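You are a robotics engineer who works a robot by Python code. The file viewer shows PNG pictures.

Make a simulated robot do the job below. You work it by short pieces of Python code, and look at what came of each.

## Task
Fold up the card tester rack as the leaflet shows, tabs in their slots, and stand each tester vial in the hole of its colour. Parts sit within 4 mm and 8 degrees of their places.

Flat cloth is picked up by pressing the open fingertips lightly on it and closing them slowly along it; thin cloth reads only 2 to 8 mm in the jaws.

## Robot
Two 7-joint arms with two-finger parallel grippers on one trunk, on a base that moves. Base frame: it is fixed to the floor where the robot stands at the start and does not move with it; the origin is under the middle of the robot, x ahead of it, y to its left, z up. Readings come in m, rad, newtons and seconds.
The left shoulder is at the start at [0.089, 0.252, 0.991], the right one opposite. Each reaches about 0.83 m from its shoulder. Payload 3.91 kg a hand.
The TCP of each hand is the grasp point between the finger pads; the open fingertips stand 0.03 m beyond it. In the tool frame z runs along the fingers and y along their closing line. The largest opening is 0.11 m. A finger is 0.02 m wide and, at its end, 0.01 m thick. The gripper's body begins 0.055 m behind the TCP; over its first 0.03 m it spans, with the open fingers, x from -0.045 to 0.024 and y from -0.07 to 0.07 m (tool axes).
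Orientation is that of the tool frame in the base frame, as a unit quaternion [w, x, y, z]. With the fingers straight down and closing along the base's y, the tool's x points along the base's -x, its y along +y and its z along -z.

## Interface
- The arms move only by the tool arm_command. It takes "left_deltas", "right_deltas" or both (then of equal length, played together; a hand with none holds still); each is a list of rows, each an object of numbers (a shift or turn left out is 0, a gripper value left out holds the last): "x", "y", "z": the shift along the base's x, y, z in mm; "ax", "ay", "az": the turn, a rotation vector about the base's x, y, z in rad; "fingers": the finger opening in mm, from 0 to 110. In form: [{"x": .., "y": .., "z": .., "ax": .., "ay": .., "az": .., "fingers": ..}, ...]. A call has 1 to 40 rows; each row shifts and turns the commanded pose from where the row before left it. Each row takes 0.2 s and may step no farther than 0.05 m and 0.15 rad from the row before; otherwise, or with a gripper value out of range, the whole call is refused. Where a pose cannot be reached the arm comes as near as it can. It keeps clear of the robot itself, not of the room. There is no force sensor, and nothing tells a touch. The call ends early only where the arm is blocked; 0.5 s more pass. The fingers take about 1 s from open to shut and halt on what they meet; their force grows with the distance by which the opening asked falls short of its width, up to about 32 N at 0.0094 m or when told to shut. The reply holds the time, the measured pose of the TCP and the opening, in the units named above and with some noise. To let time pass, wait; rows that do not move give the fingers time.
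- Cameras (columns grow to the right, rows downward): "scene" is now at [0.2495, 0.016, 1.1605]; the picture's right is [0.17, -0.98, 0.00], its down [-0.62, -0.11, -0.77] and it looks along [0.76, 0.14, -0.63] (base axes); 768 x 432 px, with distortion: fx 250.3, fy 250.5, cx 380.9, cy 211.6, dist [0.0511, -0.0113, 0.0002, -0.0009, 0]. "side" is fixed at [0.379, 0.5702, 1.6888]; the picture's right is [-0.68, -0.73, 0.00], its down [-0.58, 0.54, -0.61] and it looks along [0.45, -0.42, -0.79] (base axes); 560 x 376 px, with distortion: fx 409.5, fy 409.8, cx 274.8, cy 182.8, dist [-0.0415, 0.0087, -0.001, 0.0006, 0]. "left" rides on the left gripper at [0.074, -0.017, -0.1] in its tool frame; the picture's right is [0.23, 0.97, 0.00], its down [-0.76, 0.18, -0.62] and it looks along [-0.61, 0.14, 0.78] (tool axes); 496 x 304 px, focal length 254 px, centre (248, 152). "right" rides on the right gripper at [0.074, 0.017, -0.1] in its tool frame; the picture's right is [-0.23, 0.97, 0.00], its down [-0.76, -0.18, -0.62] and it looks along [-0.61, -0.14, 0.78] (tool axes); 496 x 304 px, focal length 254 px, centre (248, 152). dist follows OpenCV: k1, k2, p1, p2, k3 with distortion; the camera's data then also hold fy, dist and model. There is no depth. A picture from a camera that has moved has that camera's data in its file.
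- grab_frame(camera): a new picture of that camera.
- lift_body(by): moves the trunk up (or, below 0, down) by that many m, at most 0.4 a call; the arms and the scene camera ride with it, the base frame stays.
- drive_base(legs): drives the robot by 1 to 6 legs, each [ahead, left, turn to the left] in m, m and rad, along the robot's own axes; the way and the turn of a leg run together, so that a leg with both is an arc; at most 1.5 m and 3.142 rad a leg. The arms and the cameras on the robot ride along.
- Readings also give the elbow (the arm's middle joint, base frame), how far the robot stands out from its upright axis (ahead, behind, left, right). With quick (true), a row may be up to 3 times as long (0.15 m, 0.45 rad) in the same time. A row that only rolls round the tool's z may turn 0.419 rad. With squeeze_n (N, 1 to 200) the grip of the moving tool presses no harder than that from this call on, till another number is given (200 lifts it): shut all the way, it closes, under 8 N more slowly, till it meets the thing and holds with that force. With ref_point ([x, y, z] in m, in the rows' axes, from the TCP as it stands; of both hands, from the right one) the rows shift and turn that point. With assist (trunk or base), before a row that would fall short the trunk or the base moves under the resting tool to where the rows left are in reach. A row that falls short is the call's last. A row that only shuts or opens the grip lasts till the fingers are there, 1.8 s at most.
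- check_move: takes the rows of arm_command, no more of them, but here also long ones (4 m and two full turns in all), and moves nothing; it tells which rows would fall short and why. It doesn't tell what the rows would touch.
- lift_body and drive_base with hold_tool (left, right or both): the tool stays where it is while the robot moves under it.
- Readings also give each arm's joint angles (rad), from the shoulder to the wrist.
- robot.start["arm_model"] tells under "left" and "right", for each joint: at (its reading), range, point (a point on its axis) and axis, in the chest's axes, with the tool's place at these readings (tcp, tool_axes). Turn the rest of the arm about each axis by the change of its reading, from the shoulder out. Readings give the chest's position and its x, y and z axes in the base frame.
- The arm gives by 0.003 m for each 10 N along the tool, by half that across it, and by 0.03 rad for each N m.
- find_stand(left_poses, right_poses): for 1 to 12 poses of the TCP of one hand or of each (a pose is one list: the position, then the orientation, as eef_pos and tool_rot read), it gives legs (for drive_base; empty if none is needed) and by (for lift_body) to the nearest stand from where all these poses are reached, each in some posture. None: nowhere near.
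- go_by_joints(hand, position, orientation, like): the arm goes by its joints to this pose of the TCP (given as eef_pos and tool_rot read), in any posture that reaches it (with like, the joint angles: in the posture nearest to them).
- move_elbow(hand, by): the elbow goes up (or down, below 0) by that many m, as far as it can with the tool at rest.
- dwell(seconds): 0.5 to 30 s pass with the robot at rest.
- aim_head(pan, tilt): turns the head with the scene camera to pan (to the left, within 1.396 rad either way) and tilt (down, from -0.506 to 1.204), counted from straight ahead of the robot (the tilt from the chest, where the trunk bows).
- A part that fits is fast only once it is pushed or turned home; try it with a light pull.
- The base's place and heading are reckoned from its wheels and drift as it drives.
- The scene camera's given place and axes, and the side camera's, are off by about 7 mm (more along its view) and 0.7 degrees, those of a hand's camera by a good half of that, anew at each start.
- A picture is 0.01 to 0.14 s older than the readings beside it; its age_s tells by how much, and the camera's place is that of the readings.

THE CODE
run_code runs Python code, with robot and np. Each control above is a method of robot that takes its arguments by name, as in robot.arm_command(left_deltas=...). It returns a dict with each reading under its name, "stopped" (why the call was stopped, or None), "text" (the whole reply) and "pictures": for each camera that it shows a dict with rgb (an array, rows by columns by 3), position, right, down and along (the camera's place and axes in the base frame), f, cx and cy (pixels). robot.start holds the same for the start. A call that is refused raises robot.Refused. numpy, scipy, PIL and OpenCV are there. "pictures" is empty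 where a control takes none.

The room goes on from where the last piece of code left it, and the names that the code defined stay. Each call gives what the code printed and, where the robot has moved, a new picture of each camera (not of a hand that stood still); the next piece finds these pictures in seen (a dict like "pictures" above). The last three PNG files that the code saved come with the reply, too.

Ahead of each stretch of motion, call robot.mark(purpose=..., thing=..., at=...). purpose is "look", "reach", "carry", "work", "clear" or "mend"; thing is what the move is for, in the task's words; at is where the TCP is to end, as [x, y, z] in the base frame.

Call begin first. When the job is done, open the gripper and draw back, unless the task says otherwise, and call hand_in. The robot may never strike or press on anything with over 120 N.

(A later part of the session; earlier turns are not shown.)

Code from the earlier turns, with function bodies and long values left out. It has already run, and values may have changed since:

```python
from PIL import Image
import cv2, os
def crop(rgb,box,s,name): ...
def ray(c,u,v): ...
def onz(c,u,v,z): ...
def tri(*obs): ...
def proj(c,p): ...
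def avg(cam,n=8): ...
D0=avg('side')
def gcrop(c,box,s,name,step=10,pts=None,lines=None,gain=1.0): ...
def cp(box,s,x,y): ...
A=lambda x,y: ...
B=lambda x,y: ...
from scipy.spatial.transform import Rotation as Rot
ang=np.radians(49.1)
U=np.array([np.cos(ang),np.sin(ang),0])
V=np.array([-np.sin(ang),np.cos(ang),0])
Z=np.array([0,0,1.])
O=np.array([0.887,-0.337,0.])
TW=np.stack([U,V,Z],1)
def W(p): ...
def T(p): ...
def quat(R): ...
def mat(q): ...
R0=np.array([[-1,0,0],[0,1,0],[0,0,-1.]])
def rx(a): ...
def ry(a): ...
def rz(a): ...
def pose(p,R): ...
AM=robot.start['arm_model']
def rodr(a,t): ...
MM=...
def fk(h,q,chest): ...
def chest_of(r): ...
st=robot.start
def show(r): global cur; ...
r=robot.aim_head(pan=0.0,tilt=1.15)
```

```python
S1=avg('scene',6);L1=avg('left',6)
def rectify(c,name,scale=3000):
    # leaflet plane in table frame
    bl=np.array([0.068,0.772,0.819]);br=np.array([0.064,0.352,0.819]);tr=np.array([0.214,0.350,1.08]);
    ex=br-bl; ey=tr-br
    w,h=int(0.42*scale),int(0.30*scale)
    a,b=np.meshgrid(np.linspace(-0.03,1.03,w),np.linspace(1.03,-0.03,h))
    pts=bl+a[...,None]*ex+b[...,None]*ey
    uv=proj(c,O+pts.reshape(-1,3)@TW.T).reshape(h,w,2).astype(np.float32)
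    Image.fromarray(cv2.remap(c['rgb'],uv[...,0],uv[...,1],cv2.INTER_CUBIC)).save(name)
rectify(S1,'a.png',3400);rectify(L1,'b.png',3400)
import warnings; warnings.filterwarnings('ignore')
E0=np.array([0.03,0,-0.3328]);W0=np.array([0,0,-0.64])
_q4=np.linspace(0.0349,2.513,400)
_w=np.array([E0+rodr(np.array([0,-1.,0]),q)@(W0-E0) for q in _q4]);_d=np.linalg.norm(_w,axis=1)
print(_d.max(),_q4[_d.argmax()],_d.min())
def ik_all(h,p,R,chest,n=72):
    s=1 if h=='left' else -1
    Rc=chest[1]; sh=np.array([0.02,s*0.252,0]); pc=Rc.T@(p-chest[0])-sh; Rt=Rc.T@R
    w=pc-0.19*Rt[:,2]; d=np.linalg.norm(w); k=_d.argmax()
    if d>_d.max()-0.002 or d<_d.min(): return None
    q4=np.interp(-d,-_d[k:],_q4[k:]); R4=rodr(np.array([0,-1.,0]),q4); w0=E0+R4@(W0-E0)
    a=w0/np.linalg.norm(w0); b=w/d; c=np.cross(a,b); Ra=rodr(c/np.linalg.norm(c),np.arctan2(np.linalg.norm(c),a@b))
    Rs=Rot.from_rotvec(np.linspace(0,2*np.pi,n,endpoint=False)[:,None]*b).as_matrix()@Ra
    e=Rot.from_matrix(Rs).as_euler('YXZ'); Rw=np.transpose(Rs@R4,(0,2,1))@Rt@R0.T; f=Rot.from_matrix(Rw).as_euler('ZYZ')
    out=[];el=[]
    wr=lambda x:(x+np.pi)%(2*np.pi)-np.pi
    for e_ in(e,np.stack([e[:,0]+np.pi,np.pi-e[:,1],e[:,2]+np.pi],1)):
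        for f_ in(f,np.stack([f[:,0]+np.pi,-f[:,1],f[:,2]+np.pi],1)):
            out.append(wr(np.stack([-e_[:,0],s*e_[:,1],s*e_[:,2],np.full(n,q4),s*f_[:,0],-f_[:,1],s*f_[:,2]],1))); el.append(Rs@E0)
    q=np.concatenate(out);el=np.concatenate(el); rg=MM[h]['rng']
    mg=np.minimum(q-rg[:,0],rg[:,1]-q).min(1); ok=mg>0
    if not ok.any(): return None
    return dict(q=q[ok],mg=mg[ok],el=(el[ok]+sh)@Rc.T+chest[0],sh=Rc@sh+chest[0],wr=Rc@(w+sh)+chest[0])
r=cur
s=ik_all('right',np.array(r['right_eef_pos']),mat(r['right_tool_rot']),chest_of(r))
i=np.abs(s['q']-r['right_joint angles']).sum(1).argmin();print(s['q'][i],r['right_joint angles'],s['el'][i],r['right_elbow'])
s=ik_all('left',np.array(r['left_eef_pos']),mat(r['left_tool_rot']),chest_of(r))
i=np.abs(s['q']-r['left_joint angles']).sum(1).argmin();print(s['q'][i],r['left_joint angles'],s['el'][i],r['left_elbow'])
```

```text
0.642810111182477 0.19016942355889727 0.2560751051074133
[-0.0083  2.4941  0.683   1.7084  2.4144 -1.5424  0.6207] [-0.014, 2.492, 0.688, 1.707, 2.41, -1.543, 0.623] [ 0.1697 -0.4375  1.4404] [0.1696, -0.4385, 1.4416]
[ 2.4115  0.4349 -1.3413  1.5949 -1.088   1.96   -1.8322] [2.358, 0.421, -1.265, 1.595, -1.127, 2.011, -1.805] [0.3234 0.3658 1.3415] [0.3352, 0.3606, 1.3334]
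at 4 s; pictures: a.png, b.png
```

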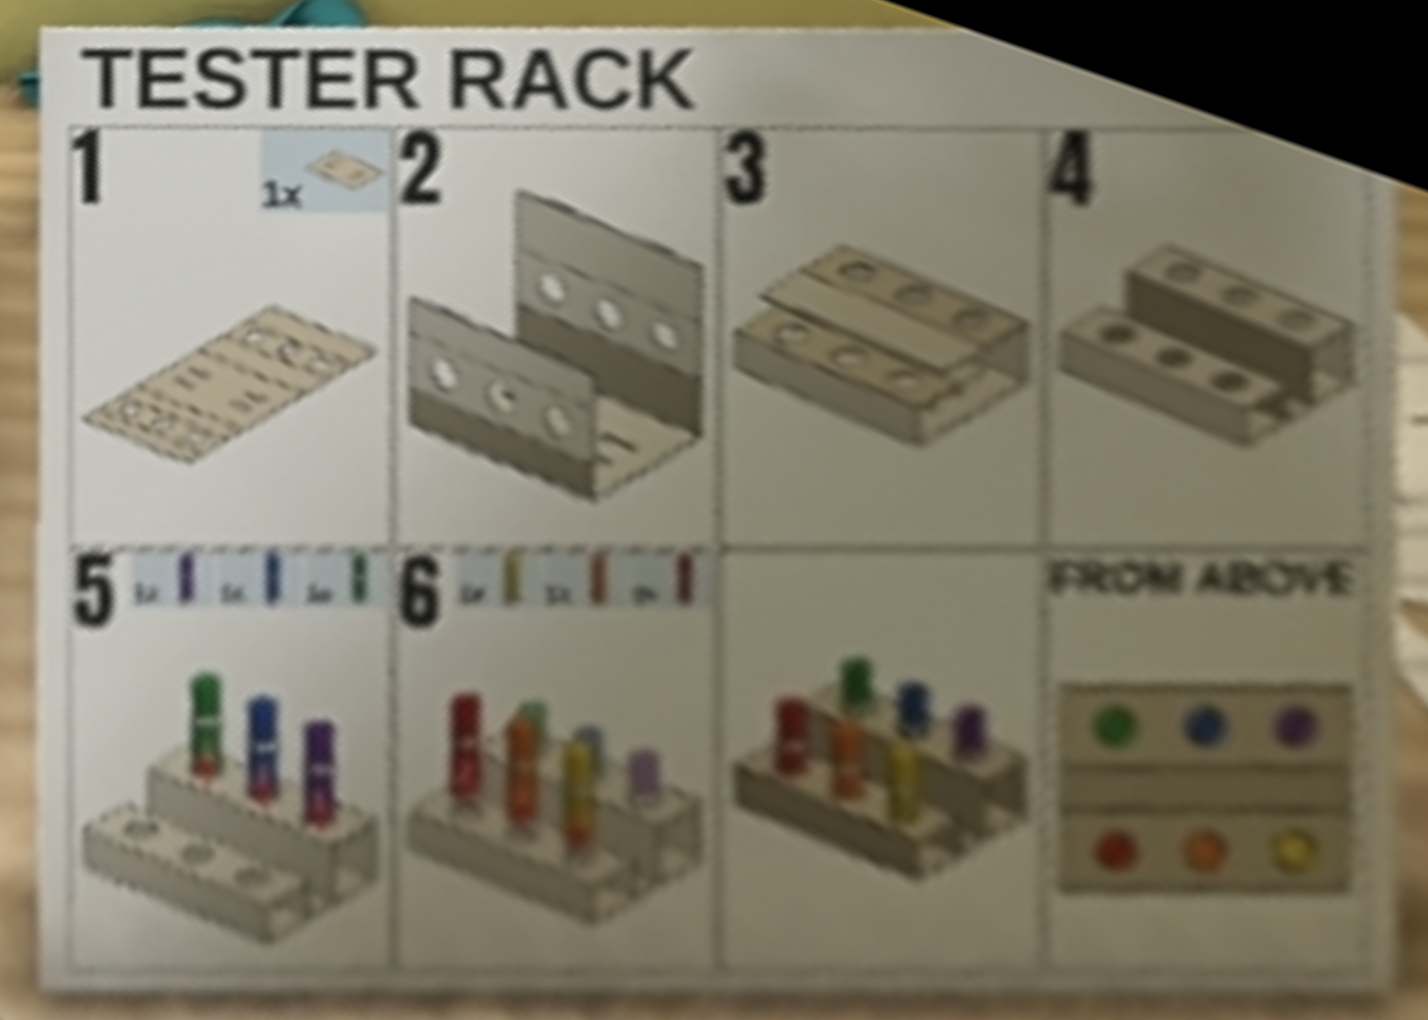

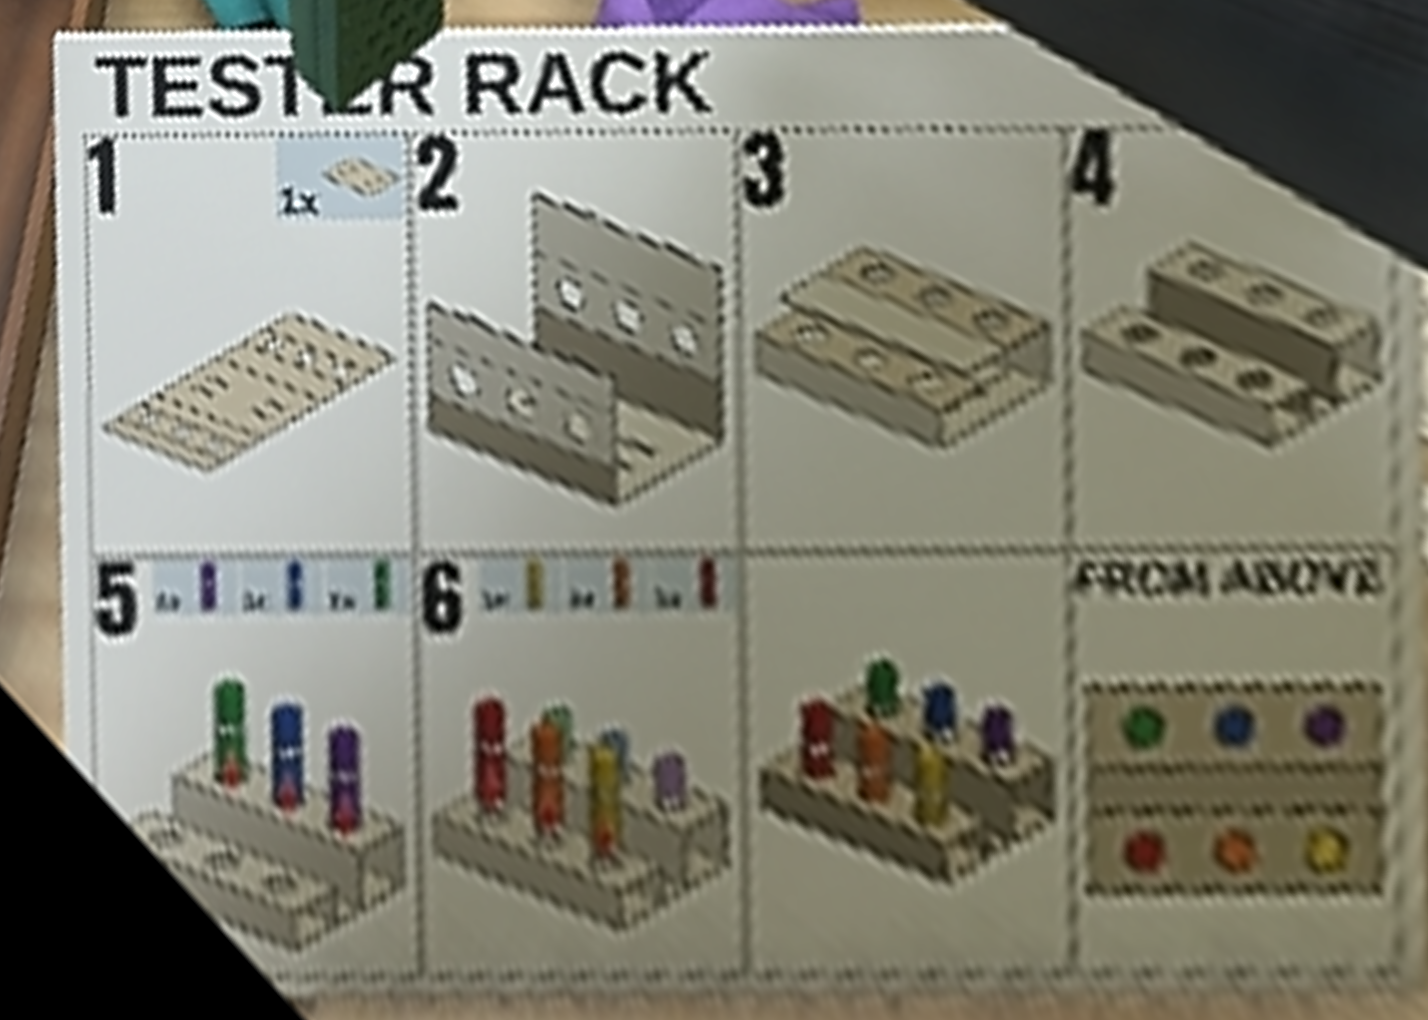

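```python
def chestT(u0,v0,yaw,L):
    x=0.0736+(0.029-0.0736)*L/0.2; z=1.0016+0.981*L; pit=36.2+(20.7-36.2)*L/0.2
    return (np.array([u0,v0,0])+rz(yaw)@np.array([x,0,z]), rz(yaw)@ry(pit))
LB=np.array([0.064,0.350,0.817]);LE=np.array([0.150,0,0.263]);LL=np.linalg.norm(LE);LE=LE/LL
def dleaf(p):
    d=p-LB; a=np.clip(d@LE,0,LL); b=np.clip(d[...,1],0,0.425)
    return np.linalg.norm(d-a[...,None]*LE-b[...,None]*np.array([0,1.,0]),axis=-1)
def denv(p):
    dt=np.hypot(np.maximum(-p[...,0],0),np.maximum(p[...,2]-0.85,0))
    dv=np.linalg.norm(p-np.clip(p,[0.05,0.16,0],[0.115,0.28,0.892]),axis=-1)
    return np.minimum(np.minimum(dleaf(p),p[...,1]),np.minimum(np.minimum(dt,dv),0.6-p[...,0]))
ts=np.linspace(0,1,10)
RU=np.full(10,0.062);RF=np.array([.06,.058,.05,.052,.058,.063,.065,.063,.055,.05])
def armpts(s):
    up=s['sh']+(s['el']-s['sh'])[:,None,:]*ts[None,:,None]
    fo=s['el'][:,None,:]+(s['wr']-s['el'])[:,None,:]*ts[None,:,None]
    return np.concatenate([up,fo],1),np.concatenate([RU,RF])
def best(h,p,R,ch,mmin=0.05,full=False):
    s=ik_all(h,np.array(p,float),R,ch,48)
    if s is None: return (-1,None) if full else -1
    P_,rad=armpts(s); c=(denv(P_)-rad).min(1); c=np.where(s['mg']>mmin,c,-0.9)
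    i=c.argmax()
    return (c[i],dict(q=s['q'][i],el=s['el'][i],wr=s['wr'],sh=s['sh'],pts=P_[i])) if full else c[i]
RL=np.array([[0,1,0],[1,0,0],[0,0,-1.]])   # camera to the left (+v), tool y=+u
RWl=np.array([[0,-1,0],[-1,0,0],[0,0,-1.]]) # camera to the wall
def tipose(tip,R): return np.array(tip)-0.03*R[:,2],R
import itertools,time
t0=time.time();res=[]
for u0,v0,yaw,L in itertools.product([-0.22,-0.16,-0.10],[0.34,0.40,0.46,0.52],[-30,-15,0,15],[0.1,0.2,0.26]):
    ch=chestT(u0,v0,yaw,L)
    rb=min(best('right',(0.47,0.17,0.85),RL,ch),best('right',(0.33,0.17,0.87),RL,ch))
    rf=min(best('right',(0.18,0.17,0.85),RL,ch),best('right',(0.3,0.17,0.85),RL,ch))
    lh=max((best('left',*tipose((0.28,0.245,0.82),ry(b)@rx(-a)@RL),ch),a,b) for a in(5,15,30,45) for b in(-45,-30,-15,0,15,30))
    lb=min(best('left',(0.47,0.22,0.85),RL,ch),best('left',(0.33,0.22,0.87),RL,ch))
    res.append((u0,v0,yaw,L,rb,rf,lh[0],lh[1],lh[2],lb))
res=np.array(res);print(time.time()-t0)
k=np.minimum(res[:,4],res[:,6]);print(res[np.argsort(-k)[:15]])
k=np.minimum(res[:,5],res[:,6]);print(res[np.argsort(-k)[:15]])
k=np.minimum(res[:,5],res[:,4]);print(res[np.argsort(-k)[:15]])
print(res[np.argsort(-res[:,9])[:5]])
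```

```text
9.202210426330566
[[ -0.1      0.4    -15.       0.26     0.0352  -0.0482   0.0763  15.      30.      -1.    ]
 [ -0.1      0.46   -15.       0.26     0.0346   0.0029   0.0651  30.      30.      -1.    ]
 [ -0.1      0.46   -30.       0.1      0.0298  -0.0413   0.0207   5.       0.      -0.0141]
 [ -0.1      0.52   -15.       0.2      0.0178  -0.0389   0.0439  45.      15.      -1.    ]
 [ -0.16     0.34     0.       0.26     0.0248  -0.1015   0.0164   5.     -45.      -1.    ]
 [ -0.22     0.34    15.       0.26     0.0363  -0.072    0.0097   5.     -45.      -1.    ]
 [ -0.1      0.46     0.       0.26     0.0043  -0.0142   0.0115  30.      15.      -1.    ]
 [ -0.1      0.52     0.       0.1      0.0012  -1.       0.0012  45.       0.      -1.    ]
 [ -0.16     0.4      0.       0.26     0.0233  -0.0591   0.0007   5.     -45.      -1.    ]
 [ -0.1      0.52     0.       0.2     -0.0007  -0.0079   0.0101  45.      15.      -1.    ]
 [ -0.16     0.52   -15.       0.1     -0.0023  -0.0439   0.0187  30.      15.      -1.    ]
 [ -0.16     0.46   -15.       0.1     -0.0097  -0.0922   0.0261  30.      15.      -1.    ]
 [ -0.1      0.4     15.       0.26    -0.014   -0.0192  -0.0081   5.     -45.      -1.    ]
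 [ -0.1      0.52     0.       0.26     0.08     0.0467  -0.0163  45.      15.      -1.    ]
 [ -0.22     0.4     15.       0.2      0.08    -0.0267  -0.0173  15.     -45.      -1.    ]]
[[ -0.16     0.52   -30.       0.26    -1.       0.061    0.0564  30.      30.      -1.    ]
 [ -0.1      0.52   -30.       0.26    -1.       0.0554   0.085   30.      30.      -1.    ]
 [ -0.16     0.46   -30.       0.26    -1.       0.0505   0.0707  30.      30.      -1.    ]
 [ -0.16     0.4    -30.       0.26    -1.       0.0482   0.0798  15.      30.      -1.    ]
 [ -0.1      0.52   -15.       0.26    -1.       0.0463   0.0473  45.      30.      -1.    ]
 [ -0.16     0.34   -30.       0.26    -1.       0.0326   0.0854  15.      30.       0.0695]
 [ -0.1      0.46   -30.       0.26    -1.       0.0308   0.0965  15.      30.       0.0416]
 [ -0.16     0.52   -30.       0.2     -1.       0.0292   0.0513  30.      30.      -1.    ]
 [ -0.22     0.46   -30.       0.2     -1.       0.0272   0.0451  30.      30.      -1.    ]
 [ -0.22     0.52   -30.       0.2     -1.       0.052    0.0269  45.      30.      -1.    ]
 [ -0.22     0.52   -30.       0.1     -1.       0.0247   0.0243  30.      15.      -1.    ]
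 [ -0.22     0.34   -15.       0.26    -1.       0.0256   0.0166   5.     -45.      -1.    ]
 [ -0.16     0.46   -15.       0.26    -1.       0.0124   0.0202  30.      30.      -1.    ]
 [ -0.22     0.4    -15.       0.26    -1.       0.049    0.0065   5.     -45.      -1.    ]
 [ -0.22     0.4    -30.       0.1     -1.       0.0059   0.0347  15.      15.      -0.0193]]
[[ -0.22     0.52    15.       0.26     0.08     0.0852  -1.      45.      30.      -1.    ]
 [ -0.16     0.52    15.       0.2      0.08     0.0803  -0.9     45.     -45.      -1.    ]
 [ -0.22     0.52    15.       0.1      0.08     0.0789  -1.      45.      30.      -1.    ]
 [ -0.16     0.52    15.       0.26     0.08     0.0733  -1.      45.      30.      -1.    ]
 [ -0.1      0.52    15.       0.26     0.08     0.0652  -0.0576  45.     -45.      -1.    ]
 [ -0.22     0.52    15.       0.2      0.08     0.0641  -1.      45.      30.      -1.    ]
 [ -0.22     0.46    15.       0.1      0.0596   0.0696  -0.0524  45.     -15.      -1.    ]
 [ -0.22     0.46    15.       0.2      0.0762   0.0506  -0.057   45.     -30.      -1.    ]
 [ -0.16     0.52     0.       0.26     0.0766   0.0481  -0.0472  45.       0.      -1.    ]
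 [ -0.1      0.52     0.       0.26     0.08     0.0467  -0.0163  45.      15.      -1.    ]
 [ -0.1      0.46    15.       0.26     0.08     0.0451  -0.0466  45.       0.      -1.    ]
 [ -0.22     0.46    15.       0.26     0.0798   0.0441  -0.9     45.     -45.      -1.    ]
 [ -0.16     0.46    15.       0.2      0.08     0.0416  -0.0476  30.     -45.      -1.    ]
 [ -0.16     0.46    15.       0.26     0.08     0.0322  -0.0476  30.     -45.      -1.    ]
 [ -0.16     0.52     0.       0.2      0.0694   0.0052  -0.04    45.       0.      -1.    ]]
[[ -0.1      0.4    -30.       0.26    -1.      -0.0182   0.1024  15.      30.       0.08  ]
 [ -0.1      0.34   -30.       0.26    -1.      -0.0607   0.1087   5.      30.       0.08  ]
 [ -0.16     0.34   -30.       0.26    -1.       0.0326   0.0854  15.      30.       0.0695]
 [ -0.1      0.34   -30.       0.2     -1.      -0.0242   0.0762   5.      15.       0.0686]
 [ -0.16     0.34   -30.       0.2     -1.      -0.0211   0.0705  15.      30.       0.0635]]
at 4 s; pictures: none, as the robot has not moved
```

```python
def tiltR(t,Rb): return ry(-t)@Rb   # t>0: wrist leans towards the table's front (-u)
print(tiltR(30,RL)[:,2])
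def keyposes(Rb):
    return [((0.44,0.19,0.85),Rb),((0.46,0.19,0.90),Rb),((0.39,0.19,0.865),tiltR(35,Rb)),((0.33,0.19,0.865),tiltR(45,Rb)),((0.34,0.19,0.85),Rb),
     ((0.20,0.19,0.85),Rb),((0.235,0.19,0.865),tiltR(-35,Rb)),((0.28,0.19,0.865),tiltR(-42,Rb)),((0.27,0.19,0.93),Rb),
     ((0.06,0.17,0.90),Rb),((0.06,0.27,0.98),Rb),((0.338,0.14,0.98),Rb)]
def evalstand(ch,Rb,det=False):
    out=[]
    for p,R in keyposes(Rb):
        s=ik_all('right',np.array(p),R,ch,48)
        if s is None: out.append((-1,0));continue
        P_,rad=armpts(s); c=(denv(P_)-rad).min(1); ok=s['mg']>0.12
        if not ok.any(): out.append((-0.9,0));continue
        out.append((c[ok].max(),(c[ok]>0.02).sum()))
    out=np.array(out)
    return out if det else (out[:,0].min(),out[:,1].min())
t0=time.time();res=[]
for u0,v0,yaw,L in itertools.product([-0.32,-0.27,-0.22],[0.46,0.52,0.58,0.64],[0,15,30,45],[0.1,0.2,0.26]):
    ch=chestT(u0,v0,yaw,L)
    res.append((u0,v0,yaw,L,*evalstand(ch,RL),*evalstand(ch,RWl)))
res=np.array(res);print(time.time()-t0)
print(res[np.argsort(-res[:,4])[:20]]);print(res[np.argsort(-res[:,6])[:12]])
```

```text
[ 0.5    0.    -0.866]
8.377520322799683
[[-0.32    0.64   45.      0.1    -0.0083  0.     -0.0083  0.    ]
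 [-0.27    0.64   15.      0.1    -0.9     0.     -0.9     0.    ]
 [-0.27    0.64   45.      0.1    -0.9     0.     -0.9     0.    ]
 [-0.27    0.64   45.      0.26   -0.9     0.     -0.9     0.    ]
 [-0.22    0.64   45.      0.1    -0.9     0.     -0.9     0.    ]
 [-0.32    0.46   15.      0.2    -1.      0.     -1.      0.    ]
 [-0.32    0.46    0.      0.26   -1.      0.     -1.      0.    ]
 [-0.32    0.46    0.      0.1    -1.      0.     -1.      0.    ]
 [-0.32    0.46   30.      0.26   -1.      0.     -1.      0.    ]
 [-0.32    0.46   45.      0.1    -1.      0.     -1.      0.    ]
 [-0.32    0.46   45.      0.2    -1.      0.     -1.      0.    ]
 [-0.32    0.46   45.      0.26   -1.      0.     -1.      0.    ]
 [-0.32    0.52    0.      0.1    -1.      0.     -1.      0.    ]
 [-0.32    0.46   15.      0.26   -1.      0.     -1.      0.    ]
 [-0.32    0.46   30.      0.1    -1.      0.     -1.      0.    ]
 [-0.32    0.46    0.      0.2    -1.      0.     -1.      0.    ]
 [-0.32    0.52   15.      0.2    -1.      0.     -1.      0.    ]
 [-0.32    0.52   15.      0.26   -1.      0.     -1.      0.    ]
 [-0.32    0.52   30.      0.1    -1.      0.     -1.      0.    ]
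 [-0.32    0.52   30.      0.2    -1.      0.     -1.      0.    ]]
[[-0.32    0.64   45.      0.1    -0.0083  0.     -0.0083  0.    ]
 [-0.27    0.64   15.      0.1    -0.9     0.     -0.9     0.    ]
 [-0.27    0.64   45.      0.1    -0.9     0.     -0.9     0.    ]
 [-0.27    0.64   45.      0.26   -0.9     0.     -0.9     0.    ]
 [-0.22    0.64   45.      0.1    -0.9     0.     -0.9     0.    ]
 [-0.32    0.46   15.      0.2    -1.      0.     -1.      0.    ]
 [-0.32    0.46    0.      0.26   -1.      0.     -1.      0.    ]
 [-0.32    0.46    0.      0.1    -1.      0.     -1.      0.    ]
 [-0.32    0.46   30.      0.26   -1.      0.     -1.      0.    ]
 [-0.32    0.46   45.      0.1    -1.      0.     -1.      0.    ]
 [-0.32    0.46   45.      0.2    -1.      0.     -1.      0.    ]
 [-0.32    0.46   45.      0.26   -1.      0.     -1.      0.    ]]
at 4 s; pictures: none, as the robot has not moved
```

```python
for stn in [(-0.22,0.52,15,0.2),(-0.22,0.52,15,0.1),(-0.22,0.58,30,0.2),(-0.27,0.52,30,0.2),(-0.27,0.58,30,0.1),(-0.22,0.52,15,0.26),(-0.16,0.52,15,0.26),(-0.22,0.52,30,0.26),(-0.27,0.46,30,0.2)]:
    ch=chestT(*stn); print(stn, ch[0]+ch[1]@np.array([0.02,-0.252,0]))
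    for Rb in(RL,RWl): print(np.round(evalstand(ch,Rb,True).T,3))
```

```text
(-0.22, 0.52, 15, 0.2) [-0.1087  0.2889  1.1907]
[[ 0.085  0.09   0.059  0.07   0.075  0.068  0.078  0.086  0.085 -1.    -1.     0.09 ]
 [41.    44.     9.     2.    14.     6.    12.    14.     9.     0.     0.    20.   ]]
[[ 0.085  0.09   0.059  0.07   0.075  0.068  0.078  0.086  0.085 -1.    -1.     0.09 ]
 [41.    44.     9.     2.    14.     6.    12.    14.     9.     0.     0.    20.   ]]
(-0.22, 0.52, 15, 0.1) [-0.0882  0.2944  1.0902]
[[ 0.073  0.085  0.063  0.047  0.052  0.056  0.053  0.077  0.07  -1.    -1.     0.09 ]
 [20.    38.     6.     3.    10.     5.     8.    12.     6.     0.     0.    14.   ]]
[[ 0.073  0.085  0.063  0.047  0.052  0.056  0.053  0.077  0.07  -1.    -1.     0.09 ]
 [20.    38.     6.     3.    10.     5.     8.    12.     6.     0.     0.    14.   ]]
(-0.22, 0.58, 30, 0.2) [-0.0527  0.3856  1.1907]
[[ 0.11   0.09   0.106  0.084  0.119  0.102  0.117  0.106  0.124 -0.9   -1.     0.09 ]
 [56.    55.    35.    39.    44.    40.    38.    32.    24.     0.     0.    31.   ]]
[[ 0.11   0.09   0.106  0.084  0.119  0.102  0.117  0.106  0.124 -0.9   -1.     0.09 ]
 [56.    55.    35.    39.    44.    40.    38.    32.    24.     0.     0.    31.   ]]
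(-0.27, 0.52, 30, 0.2) [-0.1027  0.3256  1.1907]
[[ 0.11   0.09   0.103  0.084  0.115  0.106  0.118  0.106  0.119 -1.    -1.     0.09 ]
 [52.    57.    15.    12.    24.    17.    22.    24.    23.     0.     0.    30.   ]]
[[ 0.11   0.09   0.103  0.084  0.115  0.106  0.118  0.106  0.119 -1.    -1.     0.09 ]
 [52.    57.    15.    12.    24.    17.    22.    24.    23.     0.     0.    30.   ]]
(-0.27, 0.58, 30, 0.1) [-0.0843  0.3962  1.0902]
[[ 0.11   0.09   0.099  0.084  0.109  0.108  0.109  0.106  0.118 -0.9   -1.     0.09 ]
 [43.    46.    28.    17.    44.    17.    29.    23.    20.     0.     0.    37.   ]]
[[ 0.11   0.09   0.099  0.084  0.109  0.108  0.109  0.106  0.118 -0.9   -1.     0.09 ]
 [43.    46.    28.    18.    44.    17.    29.    23.    20.     0.     0.    37.   ]]
(-0.22, 0.52, 15, 0.26) [-0.1211  0.2856  1.2511]
[[ 0.109  0.09   0.064  0.072  0.08   0.068  0.043  0.078  0.091 -0.9   -1.     0.09 ]
 [47.    51.    11.     5.    22.     6.     4.    16.    10.     0.     0.    24.   ]]
[[ 0.109  0.09   0.064  0.072  0.08   0.068  0.043  0.078  0.091 -0.9   -1.     0.09 ]
 [47.    51.    11.     5.    22.     6.     4.    16.    10.     0.     0.    24.   ]]
(-0.16, 0.52, 15, 0.26) [-0.0611  0.2856  1.2511]
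[[ 0.095  0.09   0.075  0.06   0.067  0.056  0.065  0.075  0.086 -1.    -1.     0.09 ]
 [32.    34.    10.     5.    15.     5.    12.    10.     4.     0.     0.    14.   ]]
[[ 0.095  0.09   0.075  0.06   0.067  0.056  0.065  0.075  0.086 -1.    -1.     0.09 ]
 [32.    34.    10.     5.    15.     5.    12.    10.     4.     0.     0.    14.   ]]
(-0.22, 0.52, 30, 0.26) [-0.0638  0.3192  1.2511]
[[ 0.11   0.09   0.11   0.084  0.124  0.1    0.121  0.072  0.124 -1.    -1.     0.09 ]
 [50.    55.    17.     9.    26.    13.    22.    20.    17.     0.     0.    28.   ]]
[[ 0.11   0.09   0.11   0.084  0.124  0.1    0.121  0.072  0.124 -1.    -1.     0.09 ]
 [50.    55.    17.     9.    26.    13.    22.    20.    17.     0.     0.    28.   ]]
(-0.27, 0.46, 30, 0.2) [-0.1027  0.2656  1.1907]
[[ 0.11   0.09   0.108  0.084  0.121  0.094  0.119  0.106  0.103 -1.    -1.     0.09 ]
 [40.    51.     6.     3.    17.     5.    17.    15.    20.     0.     0.    28.   ]]
[[ 0.11   0.09   0.108  0.084  0.121  0.094  0.119  0.106  0.103 -1.    -1.     0.09 ]
 [40.    51.     6.     3.    17.     5.    17.    15.    20.     0.     0.    28.   ]]
at 4 s; pictures: none, as the robot has not moved
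```

```python
robot.mark(purpose='look',thing='floor room beside the table',at=cur['right_eef_pos'])
r=robot.aim_head(pan=-1.25,tilt=0.85); show(r)
for stn in [(-0.29,0.59,40,0.2),(-0.28,0.60,35,0.2),(-0.29,0.62,45,0.2)]:
    ch=chestT(*stn); print(stn, ch[0]+ch[1]@np.array([0.02,-0.252,0]))
    print(np.round(evalstand(ch,RL,True).T,3))
    for p,R in keyposes(RL)[:9]:
        s=ik_all('right',np.array(p),R,ch,48); P_,rad=armpts(s); c=(denv(P_)-rad).min(1)
        R2=R@rz(180); s2=ik_all('right',np.array(p),R2,ch,48)
        ok=(s['q'][:,5]<0); i=np.where(ok,s['mg'],-1).argmax()
        ok2=(s2['q'][:,5]<0); j=np.where(ok2,s2['mg'],-1).argmax()
        print(p,np.round(s['q'][i],2),np.round(s['el'][i],2),round(c[i],3),'minv',s['el'][:,1].min().round(2),'q7 wallcam',s2['q'][j,6].round(2))
```

```text
t 6.1 stopped None
left T [0.0263 0.6413 1.2846] open 0.1099 elbowT [0.1652 0.8828 1.3314] q [ 2.36  0.42 -1.26  1.6  -1.13  2.01 -1.8 ]
right T [-0.2512  0.3847  1.2646] open 0.1101 elbowT [-0.5441  0.4757  1.4432] q [-0.01  2.49  0.69  1.71  2.41 -1.54  0.62]
(-0.29, 0.59, 40, 0.2) [-0.0915  0.4276  1.1907]
[[ 0.105  0.09   0.103  0.084  0.109  0.104  0.11   0.106  0.121  0.12  -1.     0.09 ]
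 [53.    63.    71.    54.    71.    56.    50.    28.    54.    43.     0.    60.   ]]
(0.44, 0.19, 0.85) [ 1.07  1.49 -1.18  0.91  1.83 -1.16  1.62] [0.15 0.2  1.16] 0.105 minv 0.2 q7 wallcam -1.52
(0.46, 0.19, 0.9) [ 1.45  1.48 -1.41  0.84  1.76 -1.3   1.6 ] [0.16 0.21 1.17] 0.09 minv 0.21 q7 wallcam -1.54
(0.39, 0.19, 0.865) [-0.23  0.73  0.92  1.67  0.82 -1.13  1.73] [-0.03  0.17  0.99] 0.05 minv 0.11 q7 wallcam -1.42
(0.33, 0.19, 0.865) [-0.42  0.52  0.99  1.91  0.77 -0.91  1.76] [-0.11  0.17  0.98] 0.036 minv 0.1 q7 wallcam -1.38
(0.34, 0.19, 0.85) [ 1.41  1.81 -1.7   1.47  1.79 -0.96  1.86] [0.09 0.15 1.21] 0.084 minv 0.13 q7 wallcam -1.28
(0.2, 0.19, 0.85) [ 1.61  0.38  1.95  1.97 -1.19 -1.46 -0.15] [0.22 0.49 1.09] -0.055 minv 0.1 q7 wallcam -1.15
(0.235, 0.19, 0.865) [ 0.63  1.78 -1.17  1.42  2.15 -1.36  1.71] [0.12 0.17 1.23] 0.11 minv 0.14 q7 wallcam -1.44
(0.28, 0.19, 0.865) [-0.6   1.79 -0.1   1.06  2.37 -1.53  1.52] [0.17 0.23 1.21] 0.1 minv 0.18 q7 wallcam -1.62
(0.27, 0.19, 0.93) [ 2.06  0.45  1.83  1.83 -1.6  -1.24  0.01] [0.24 0.48 1.22] 0.035 minv 0.1 q7 wallcam -1.19
(-0.28, 0.6, 35, 0.2) [-0.0964  0.4209  1.1907]
[[ 0.106  0.09   0.104  0.084  0.109  0.104  0.11   0.106  0.121  0.12  -1.     0.09 ]
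 [52.    62.    67.    55.    63.    55.    39.    28.    54.    48.     0.    56.   ]]
(0.44, 0.19, 0.85) [ 1.32  1.39 -1.36  0.89  1.74 -1.2   1.64] [0.15 0.2  1.15] 0.106 minv 0.2 q7 wallcam -1.5
(0.46, 0.19, 0.9) [ 1.77  1.37 -1.78  0.82  1.8  -1.29  1.6 ] [0.16 0.21 1.17] 0.09 minv 0.21 q7 wallcam -1.54
(0.39, 0.19, 0.865) [-0.27  0.87  0.77  1.67  0.87 -1.03  1.84] [-0.02  0.14  1.02] 0.068 minv 0.11 q7 wallcam -1.3
(0.33, 0.19, 0.865) [-0.3   0.54  0.91  1.91  0.74 -0.97  1.71] [-0.11  0.18  0.96] 0.029 minv 0.09 q7 wallcam -1.43
(0.34, 0.19, 0.85) [ 1.45  1.72 -1.66  1.47  1.72 -1.02  1.88] [0.08 0.14 1.2 ] 0.075 minv 0.13 q7 wallcam -1.26
(0.2, 0.19, 0.85) [ 1.7   0.3   1.95  1.97 -1.24 -1.38 -0.16] [0.22 0.49 1.11] -0.057 minv 0.09 q7 wallcam -1.06
(0.235, 0.19, 0.865) [ 0.05  1.8  -0.61  1.42  2.19 -1.34  1.7 ] [0.13 0.18 1.24] 0.11 minv 0.13 q7 wallcam -1.44
(0.28, 0.19, 0.865) [ 1.79  0.56  2.11  1.05 -2.3  -1.56  0.71] [0.23 0.41 1.14] -0.001 minv 0.18 q7 wallcam -2.43
(0.27, 0.19, 0.93) [ 2.01  0.34  1.83  1.83 -1.58 -1.28  0.03] [0.23 0.48 1.21] 0.03 minv 0.1 q7 wallcam -1.16
(-0.29, 0.62, 45, 0.2) [-0.0781  0.4755  1.1907]
[[ 0.075  0.087  0.103  0.084  0.104  0.109  0.104  0.09   0.118  0.12  -1.     0.09 ]
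 [49.    61.    67.    45.    72.    47.    47.    30.    58.    36.     0.    66.   ]]
(0.44, 0.19, 0.85) [-0.37  1.43  0.32  0.83  1.78 -1.2   1.5 ] [0.15 0.24 1.15] 0.073 minv 0.24 q7 wallcam -1.64
(0.46, 0.19, 0.9) [ 0.25  1.62 -0.52  0.75  2.1  -1.19  1.42] [0.18 0.26 1.19] 0.082 minv 0.25 q7 wallcam -1.72
(0.39, 0.19, 0.865) [-0.29  0.63  1.13  1.6   0.88 -1.15  1.54] [-0.02  0.22  0.98] 0.044 minv 0.15 q7 wallcam -1.6
(0.33, 0.19, 0.865) [-0.43  0.4   1.17  1.83  0.91 -0.93  1.53] [-0.11  0.22  0.97] 0.033 minv 0.14 q7 wallcam -1.61
(0.34, 0.19, 0.85) [ 1.08  1.9  -1.66  1.4   2.13 -0.78  1.61] [0.11 0.21 1.25] 0.1 minv 0.17 q7 wallcam -1.54
(0.2, 0.19, 0.85) [ 2.39  0.9   1.98  1.88 -1.65 -0.76 -0.33] [0.24 0.4  1.26] 0.026 minv 0.14 q7 wallcam -1.67
(0.235, 0.19, 0.865) [ 1.11  1.85 -1.71  1.35  2.15 -1.36  1.58] [0.12 0.21 1.23] 0.095 minv 0.18 q7 wallcam -1.56
(0.28, 0.19, 0.865) [-0.05  1.69 -0.71  0.98  2.37 -1.53  1.41] [0.18 0.26 1.2 ] 0.08 minv 0.22 q7 wallcam -1.73
(0.27, 0.19, 0.93) [ 2.14  0.69  1.8   1.75 -1.67 -1.19 -0.05] [0.25 0.48 1.23] 0.044 minv 0.15 q7 wallcam -1.51
at 6 s; pictures: scene, side
```

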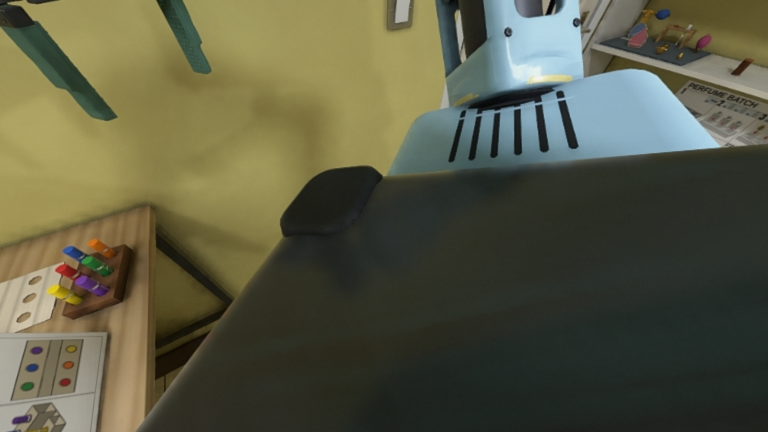

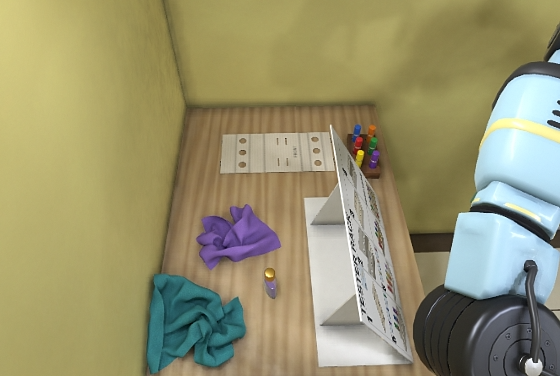

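```python
S2=seen['scene']
def rayT(c,u,v):
    o,d=ray(c,u,v); return T(o),d@TW
for n,(u,v) in dict(switch=(402,25),shelf=(590,45),shelf2=(767,95),leafb=(720,140),corner=(150,205),wall_low=(400,170),floor=(160,390)).items():
    o,d=rayT(S2,u,v); print(n,o,d,'at v=0:',o+d*(-o[1]/d[1]))
gcrop(S2,(400,0,768,200),4,'a.png',step=20)
```

```text
switch [-0.3132  0.7553  1.3608] [-0.5538 -0.8031 -0.22  ] at v=0: [-0.8341  0.      1.1539]
shelf [-0.3132  0.7553  1.3608] [-0.888  -0.3979 -0.2305] at v=0: [-1.9991  0.      0.9232]
shelf2 [-0.3132  0.7553  1.3608] [-0.9659 -0.0579 -0.2524] at v=0: [-12.9109   0.      -1.9306]
leafb [-0.3132  0.7553  1.3608] [-0.9367 -0.0516 -0.3464] at v=0: [-14.0164   0.      -3.7075]
corner [-0.3132  0.7553  1.3608] [ 0.3138 -0.7747 -0.549 ] at v=0: [-0.0073  0.      0.8255]
wall_low [-0.3132  0.7553  1.3608] [-0.4577 -0.6249 -0.6325] at v=0: [-0.8664 -0.      0.5963]
floor [-0.3132  0.7553  1.3608] [ 0.4408 -0.3773 -0.8144] at v=0: [ 0.5693  0.     -0.2697]
at 6 s; pictures: a.png
```

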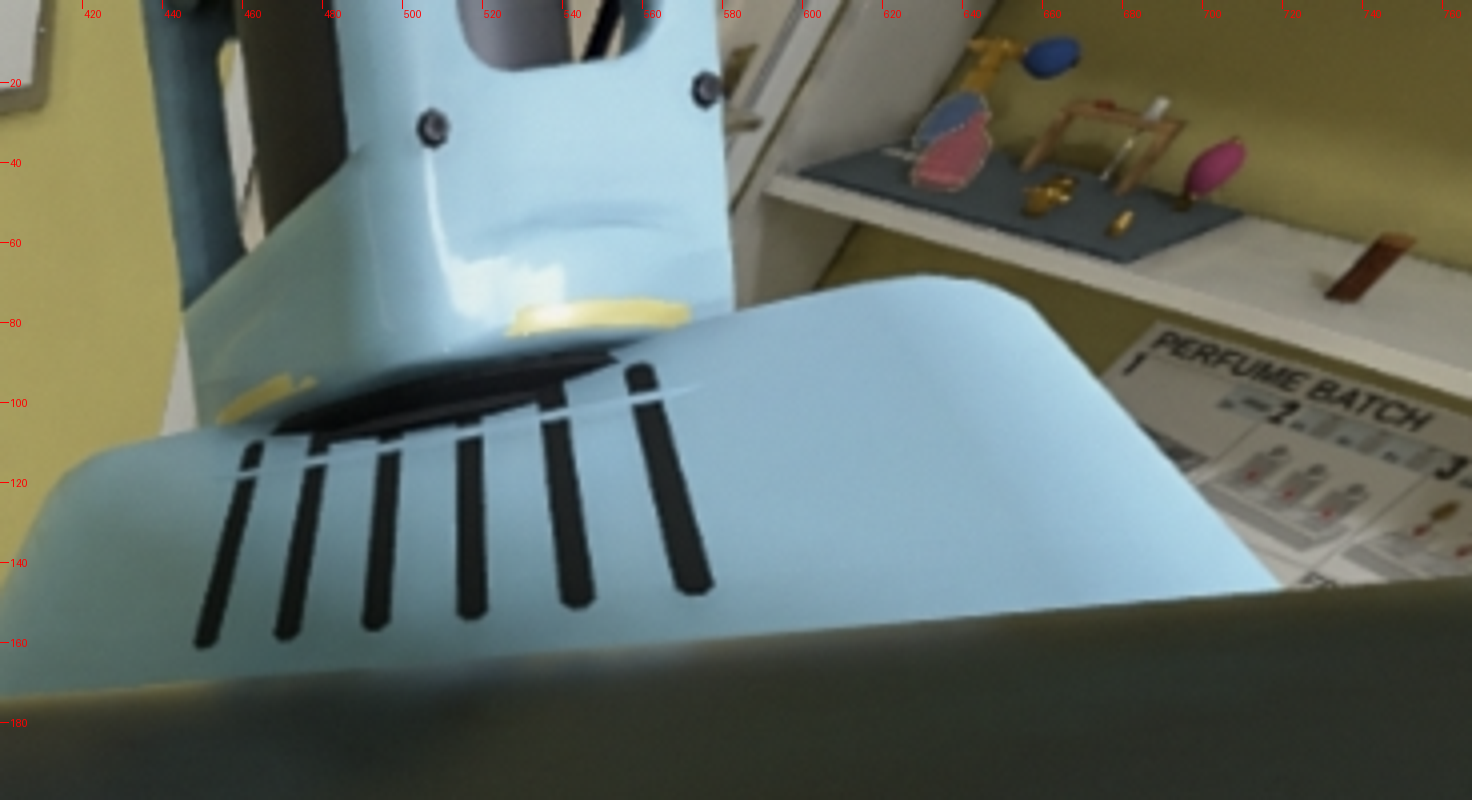

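```python
def base_T(r):
    x,y,h=r['robot x, y, heading']; p=T([x,y,0]); return p[0],p[1],np.degrees(h-ang)
def leg_to(r,u0,v0,yaw):
    x,y,h=r['robot x, y, heading']; g=W([u0,v0,0]); th=np.radians(yaw)+ang-h
    d=rz(-np.degrees(h+th/2))@(g-np.array([x,y,0])); k=1 if abs(th)<1e-3 else (th/2)/np.sin(th/2)
    return [float(d[0]*k),float(d[1]*k),float(th)]
leg=leg_to(cur,-0.285,0.595,38); print(leg)
robot.mark(purpose='reach',thing='card tester rack',at=[float(x) for x in W([0.22,0.64,1.264])])
r=robot.drive_base(legs=[leg]); show(r); print(base_T(r)); print(r['text'])
```

```text
[0.07887363637627472, -0.31827539521321563, 1.522181778487061]
t 10.6 stopped None
left T [-0.0224  0.9383  1.283 ] open 0.1099 elbowT [-0.2555  1.0826  1.3319] q [ 2.36  0.42 -1.26  1.6  -1.13  2.01 -1.8 ]
right T [0.2267 0.6519 1.265 ] open 0.1101 elbowT [0.1245 0.363  1.4393] q [-0.01  2.49  0.69  1.71  2.41 -1.54  0.62]
(np.float64(-0.28167201128017144), np.float64(0.5961179732749071), np.float64(39.30738778868602))
time_s: 10.6
left_eef_pos: [0.1631, 0.2604, 1.283]
left_tool_rot: [0.001, -0.697, 0.717, 0.0]
left_opening: 0.1099
left_joint angles: [2.36, 0.422, -1.264, 1.595, -1.126, 2.012, -1.803]
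left_elbow: [-0.0986, 0.1787, 1.3319]
right_eef_pos: [0.5427, 0.2612, 1.265]
right_tool_rot: [0.0, -0.696, 0.718, 0.001]
right_opening: 0.1101
right_joint angles: [-0.012, 2.492, 0.688, 1.707, 2.41, -1.543, 0.623]
right_elbow: [0.6941, -0.0052, 1.4393]
trunk travel left (down, up): [-0.449, 0.065]
robot x, y, heading: [0.252, -0.1596, 1.543]
stands out: [0.483, 0.28, 0.435, 0.52]
chest position: [0.2553, -0.1338, 1.1985]
chest axes: [[0.0281, 0.935, -0.3536], [-0.9995, 0.0301, 0.0003], [0.0109, 0.3534, 0.9354]]
head pan, tilt: [-1.25, 0.852]
cut short: leg 1
at 11 s; pictures: scene, right, left, side
```

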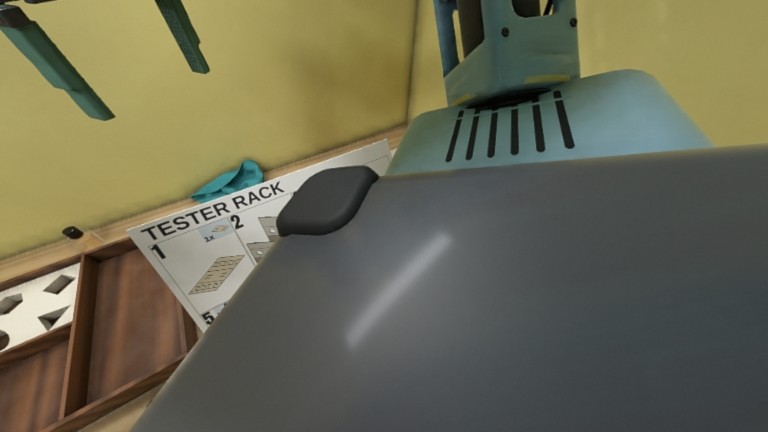

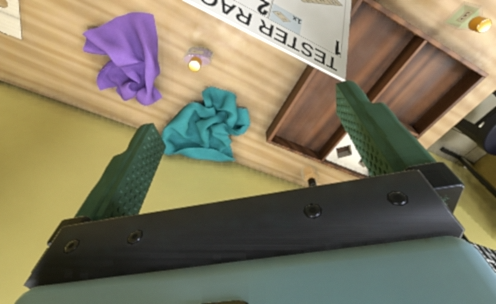

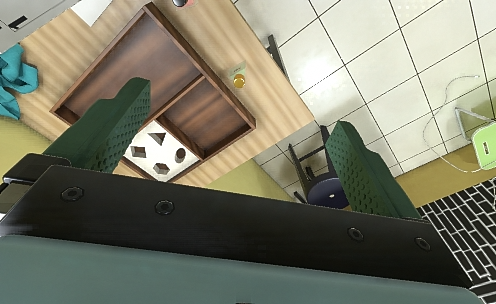

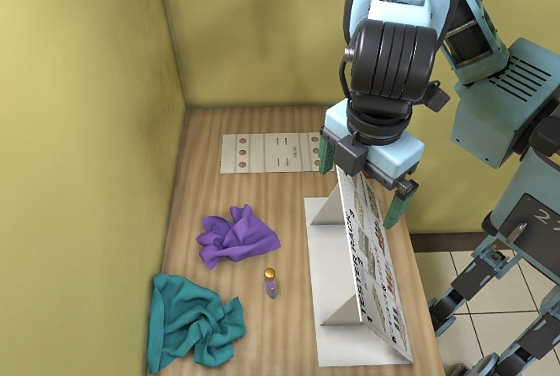

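```python
g=robot.grab_frame(camera='right'); print(g.keys()); print(g['text'])
D1=avg('side',6)
gcrop(D1,(380,150,560,376),5,'a.png',step=20)
df=np.abs(D1['rgb'].astype(float)-D0['rgb']).max(2); Image.fromarray(np.clip(df*4,0,255).astype(np.uint8)).resize((1120,752)).save('b.png')
for i in range(4):
    g=robot.grab_frame(camera='right'); c=g['pictures']['right']; print(c['position'],c['along'],g.get('right_eef_pos'))
```

```text
dict_keys(['stopped', 'text', 'taken', 'pictures'])
taken
[0.5237 0.1873 1.365 ] [ 0.1597  0.6035 -0.7812] None
[0.5237 0.1873 1.365 ] [ 0.1597  0.6035 -0.7812] None
[0.5237 0.1873 1.365 ] [ 0.1597  0.6035 -0.7812] None
[0.5237 0.1873 1.365 ] [ 0.1597  0.6035 -0.7812] None
at 11 s; pictures: a.png, b.png
```

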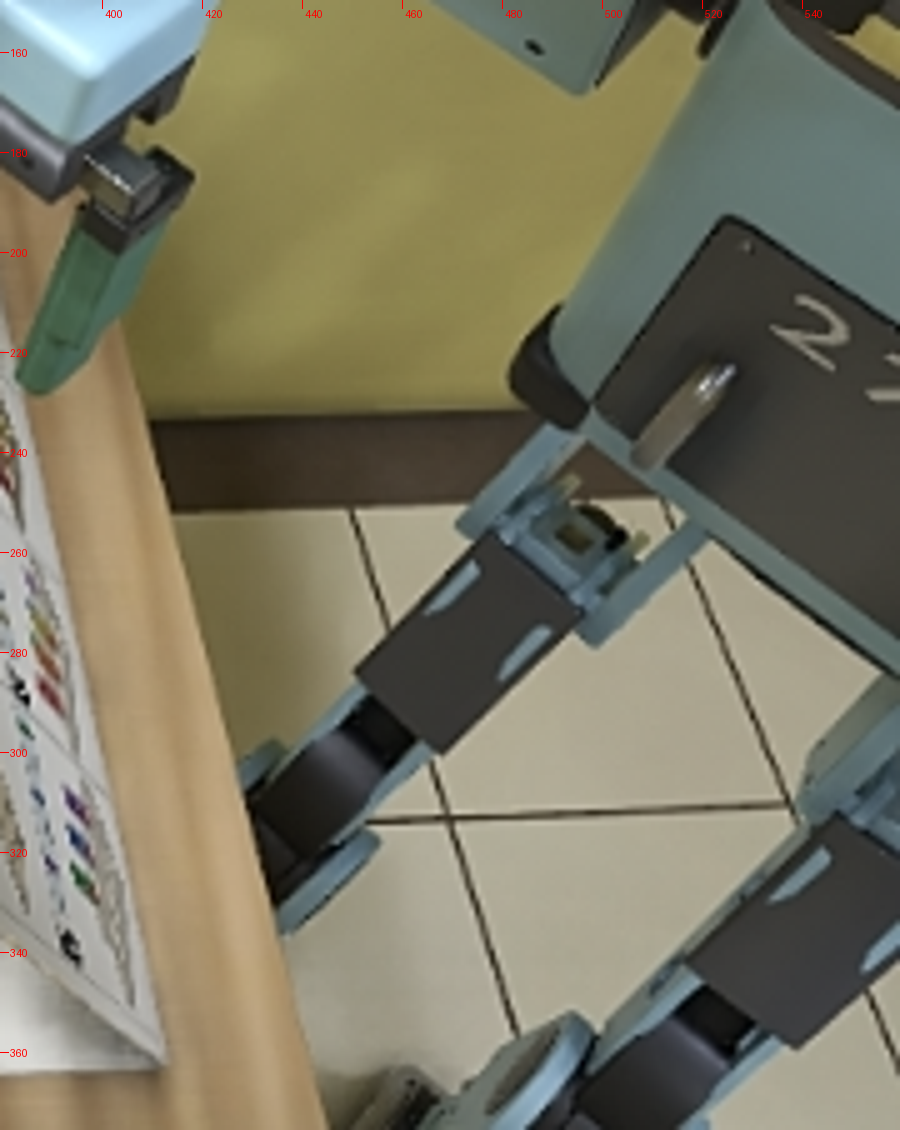

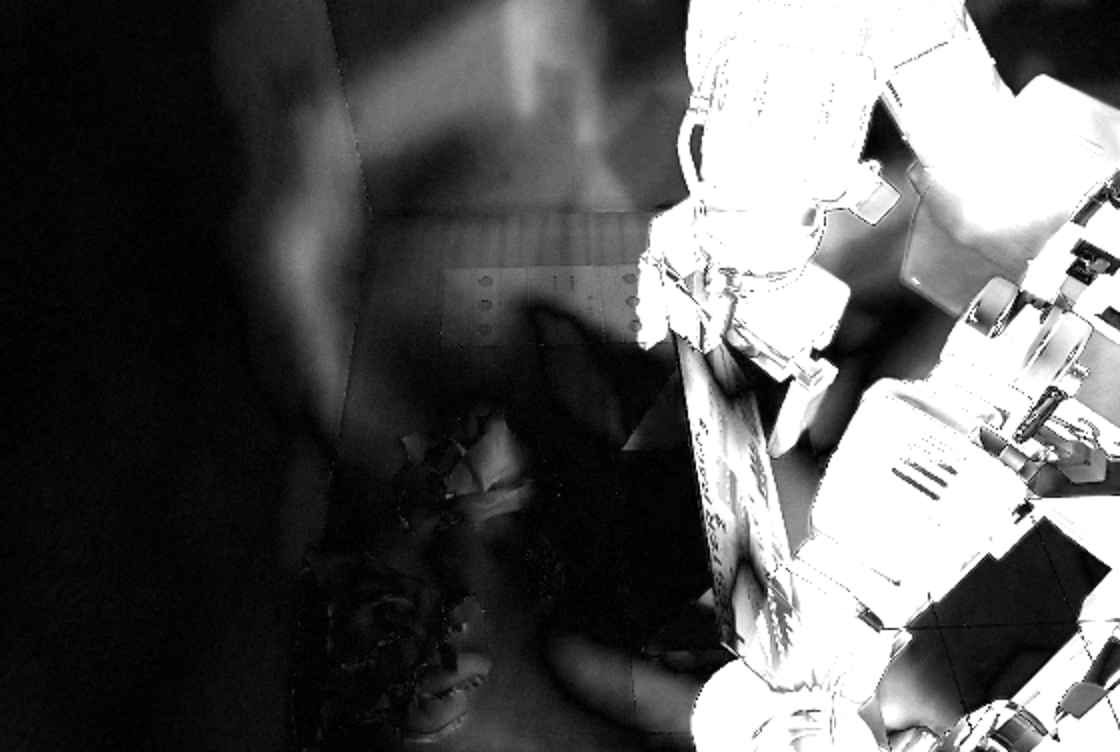

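```python
from scipy.spatial.transform import Slerp
from scipy.interpolate import CubicSpline, PchipInterpolator
def measured(r,h='right'): return T(r[h+'_eef_pos']),TW.T@mat(r[h+'_tool_rot'])
CMD={}
p_,R_=measured(cur); CMD['right']=[p_,R_,110.]
p_,R_=measured(cur,'left'); CMD['left']=[p_,R_,110.]
def rows_from(poses,h='right'):
    p,R,o=CMD[h]; rows=[]
    for q,Q,oo in poses:
        d=TW@(np.array(q)-p)*1000; w=TW@Rot.from_matrix(Q@R.T).as_rotvec()
        row=dict(x=float(d[0]),y=float(d[1]),z=float(d[2]),ax=float(w[0]),ay=float(w[1]),az=float(w[2]))
        if oo is not None and abs(oo-o)>1e-6: row['fingers']=float(oo); o=oo
        rows.append(row); p=np.array(q,float);R=Q
    return rows,[p,R,o]
def path(wps,h='right',v=0.035,w=0.11,start=None,nmin=2):
    # smooth path through waypoints (p,R); v,w: peak step per row
    p0,R0_=(CMD[h][0],CMD[h][1]) if start is None else start
    ps=[np.array(p0)]+[np.array(x[0],float) for x in wps]; Rs=[R0_]+[x[1] for x in wps]
    c=[0]
    for i in range(1,len(ps)):
        c.append(c[-1]+max(np.linalg.norm(ps[i]-ps[i-1])/v,Rot.from_matrix(Rs[i]@Rs[i-1].T).magnitude()/w,1e-3))
    n=max(nmin,int(np.ceil(c[-1]*1.2))+1)
    sp=np.minimum(np.minimum(np.arange(1,n+1),np.arange(n,0,-1)),3).astype(float); s=np.cumsum(sp)/sp.sum()*c[-1]; s[-1]=c[-1]
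    f=PchipInterpolator(c,np.array(ps)); sl=Slerp(c,Rot.from_matrix(np.array(Rs)))
    return [[f(x),sl(x).as_matrix(),None] for x in s]
VIEWS=[]
def play(poses,h='right',check=True,**kw):
    global cur
    rows,end=rows_from(poses,h)
    if check:
        c=robot.check_move(**{h+'_deltas':rows})
        if 'every row is in reach' not in c['text']: print('CHECK:',c['text']); raise RuntimeError('not played')
    r=robot.arm_command(**{h+'_deltas':rows},**kw); cur=r; CMD[h]=end
    p,R=measured(r,h)
    print('t',r['time_s'],'stop',r['stopped'],'cmd',np.round(end[0]*1000,1),'err mm',np.round((p-end[0])*1000,1),'rot err',np.round(Rot.from_matrix(R@end[1].T).as_rotvec(),4),'open',round(r[h+'_opening']*1000,1),'/',round(end[2],1))
    print('   elbow',T(r[h+'_elbow']),'q',np.round(r[h+'_joint angles'],2),'chest',T(r['chest position']),'base',np.round(base_T(r),4))
    extra=[l for l in r['text'].split('\n') if l.split(':')[0] not in robot.start and l.strip()]
    if extra: print('   EXTRA',extra)
    return r
def snap(n=4):
    c=avg('right',n); c['tool']=measured(cur); c['cmd']=[np.copy(x) for x in CMD['right']]; c['open']=cur['right_opening']; VIEWS.append(c); return c
def Wl(p): return [float(x) for x in W(p)]
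robot.mark(purpose='reach',thing='back flap of the card tester rack',at=Wl((0.33,0.16,1.06)))
ps=path([((0.27,0.36,1.24),rz(-20)@RWl),((0.31,0.20,1.16),rz(-4)@RWl),((0.33,0.16,1.06),RWl)])
print(len(ps))
play(ps); c=snap(); gcrop(c,(0,0,496,304),3,'a.png',step=20)
```

```text
22
t 15.5 stop None cmd [ 330.  160. 1060.] err mm [-0.2  1.5  0.8] rot err [ 0.0014 -0.0037 -0.0037] open 110.1 / 110.0
   elbow [0.0272 0.1247 1.2781] q [ 1.33  2.08 -1.16  1.56  1.85 -1.45 -1.36] chest [-0.26    0.611   1.1981] base [-0.2816  0.596  39.3074]
   EXTRA ["right joints allow a turn about the tool's z of: [4.887, -1.571]"]
at 15 s; pictures: scene, right, side, a.png
```

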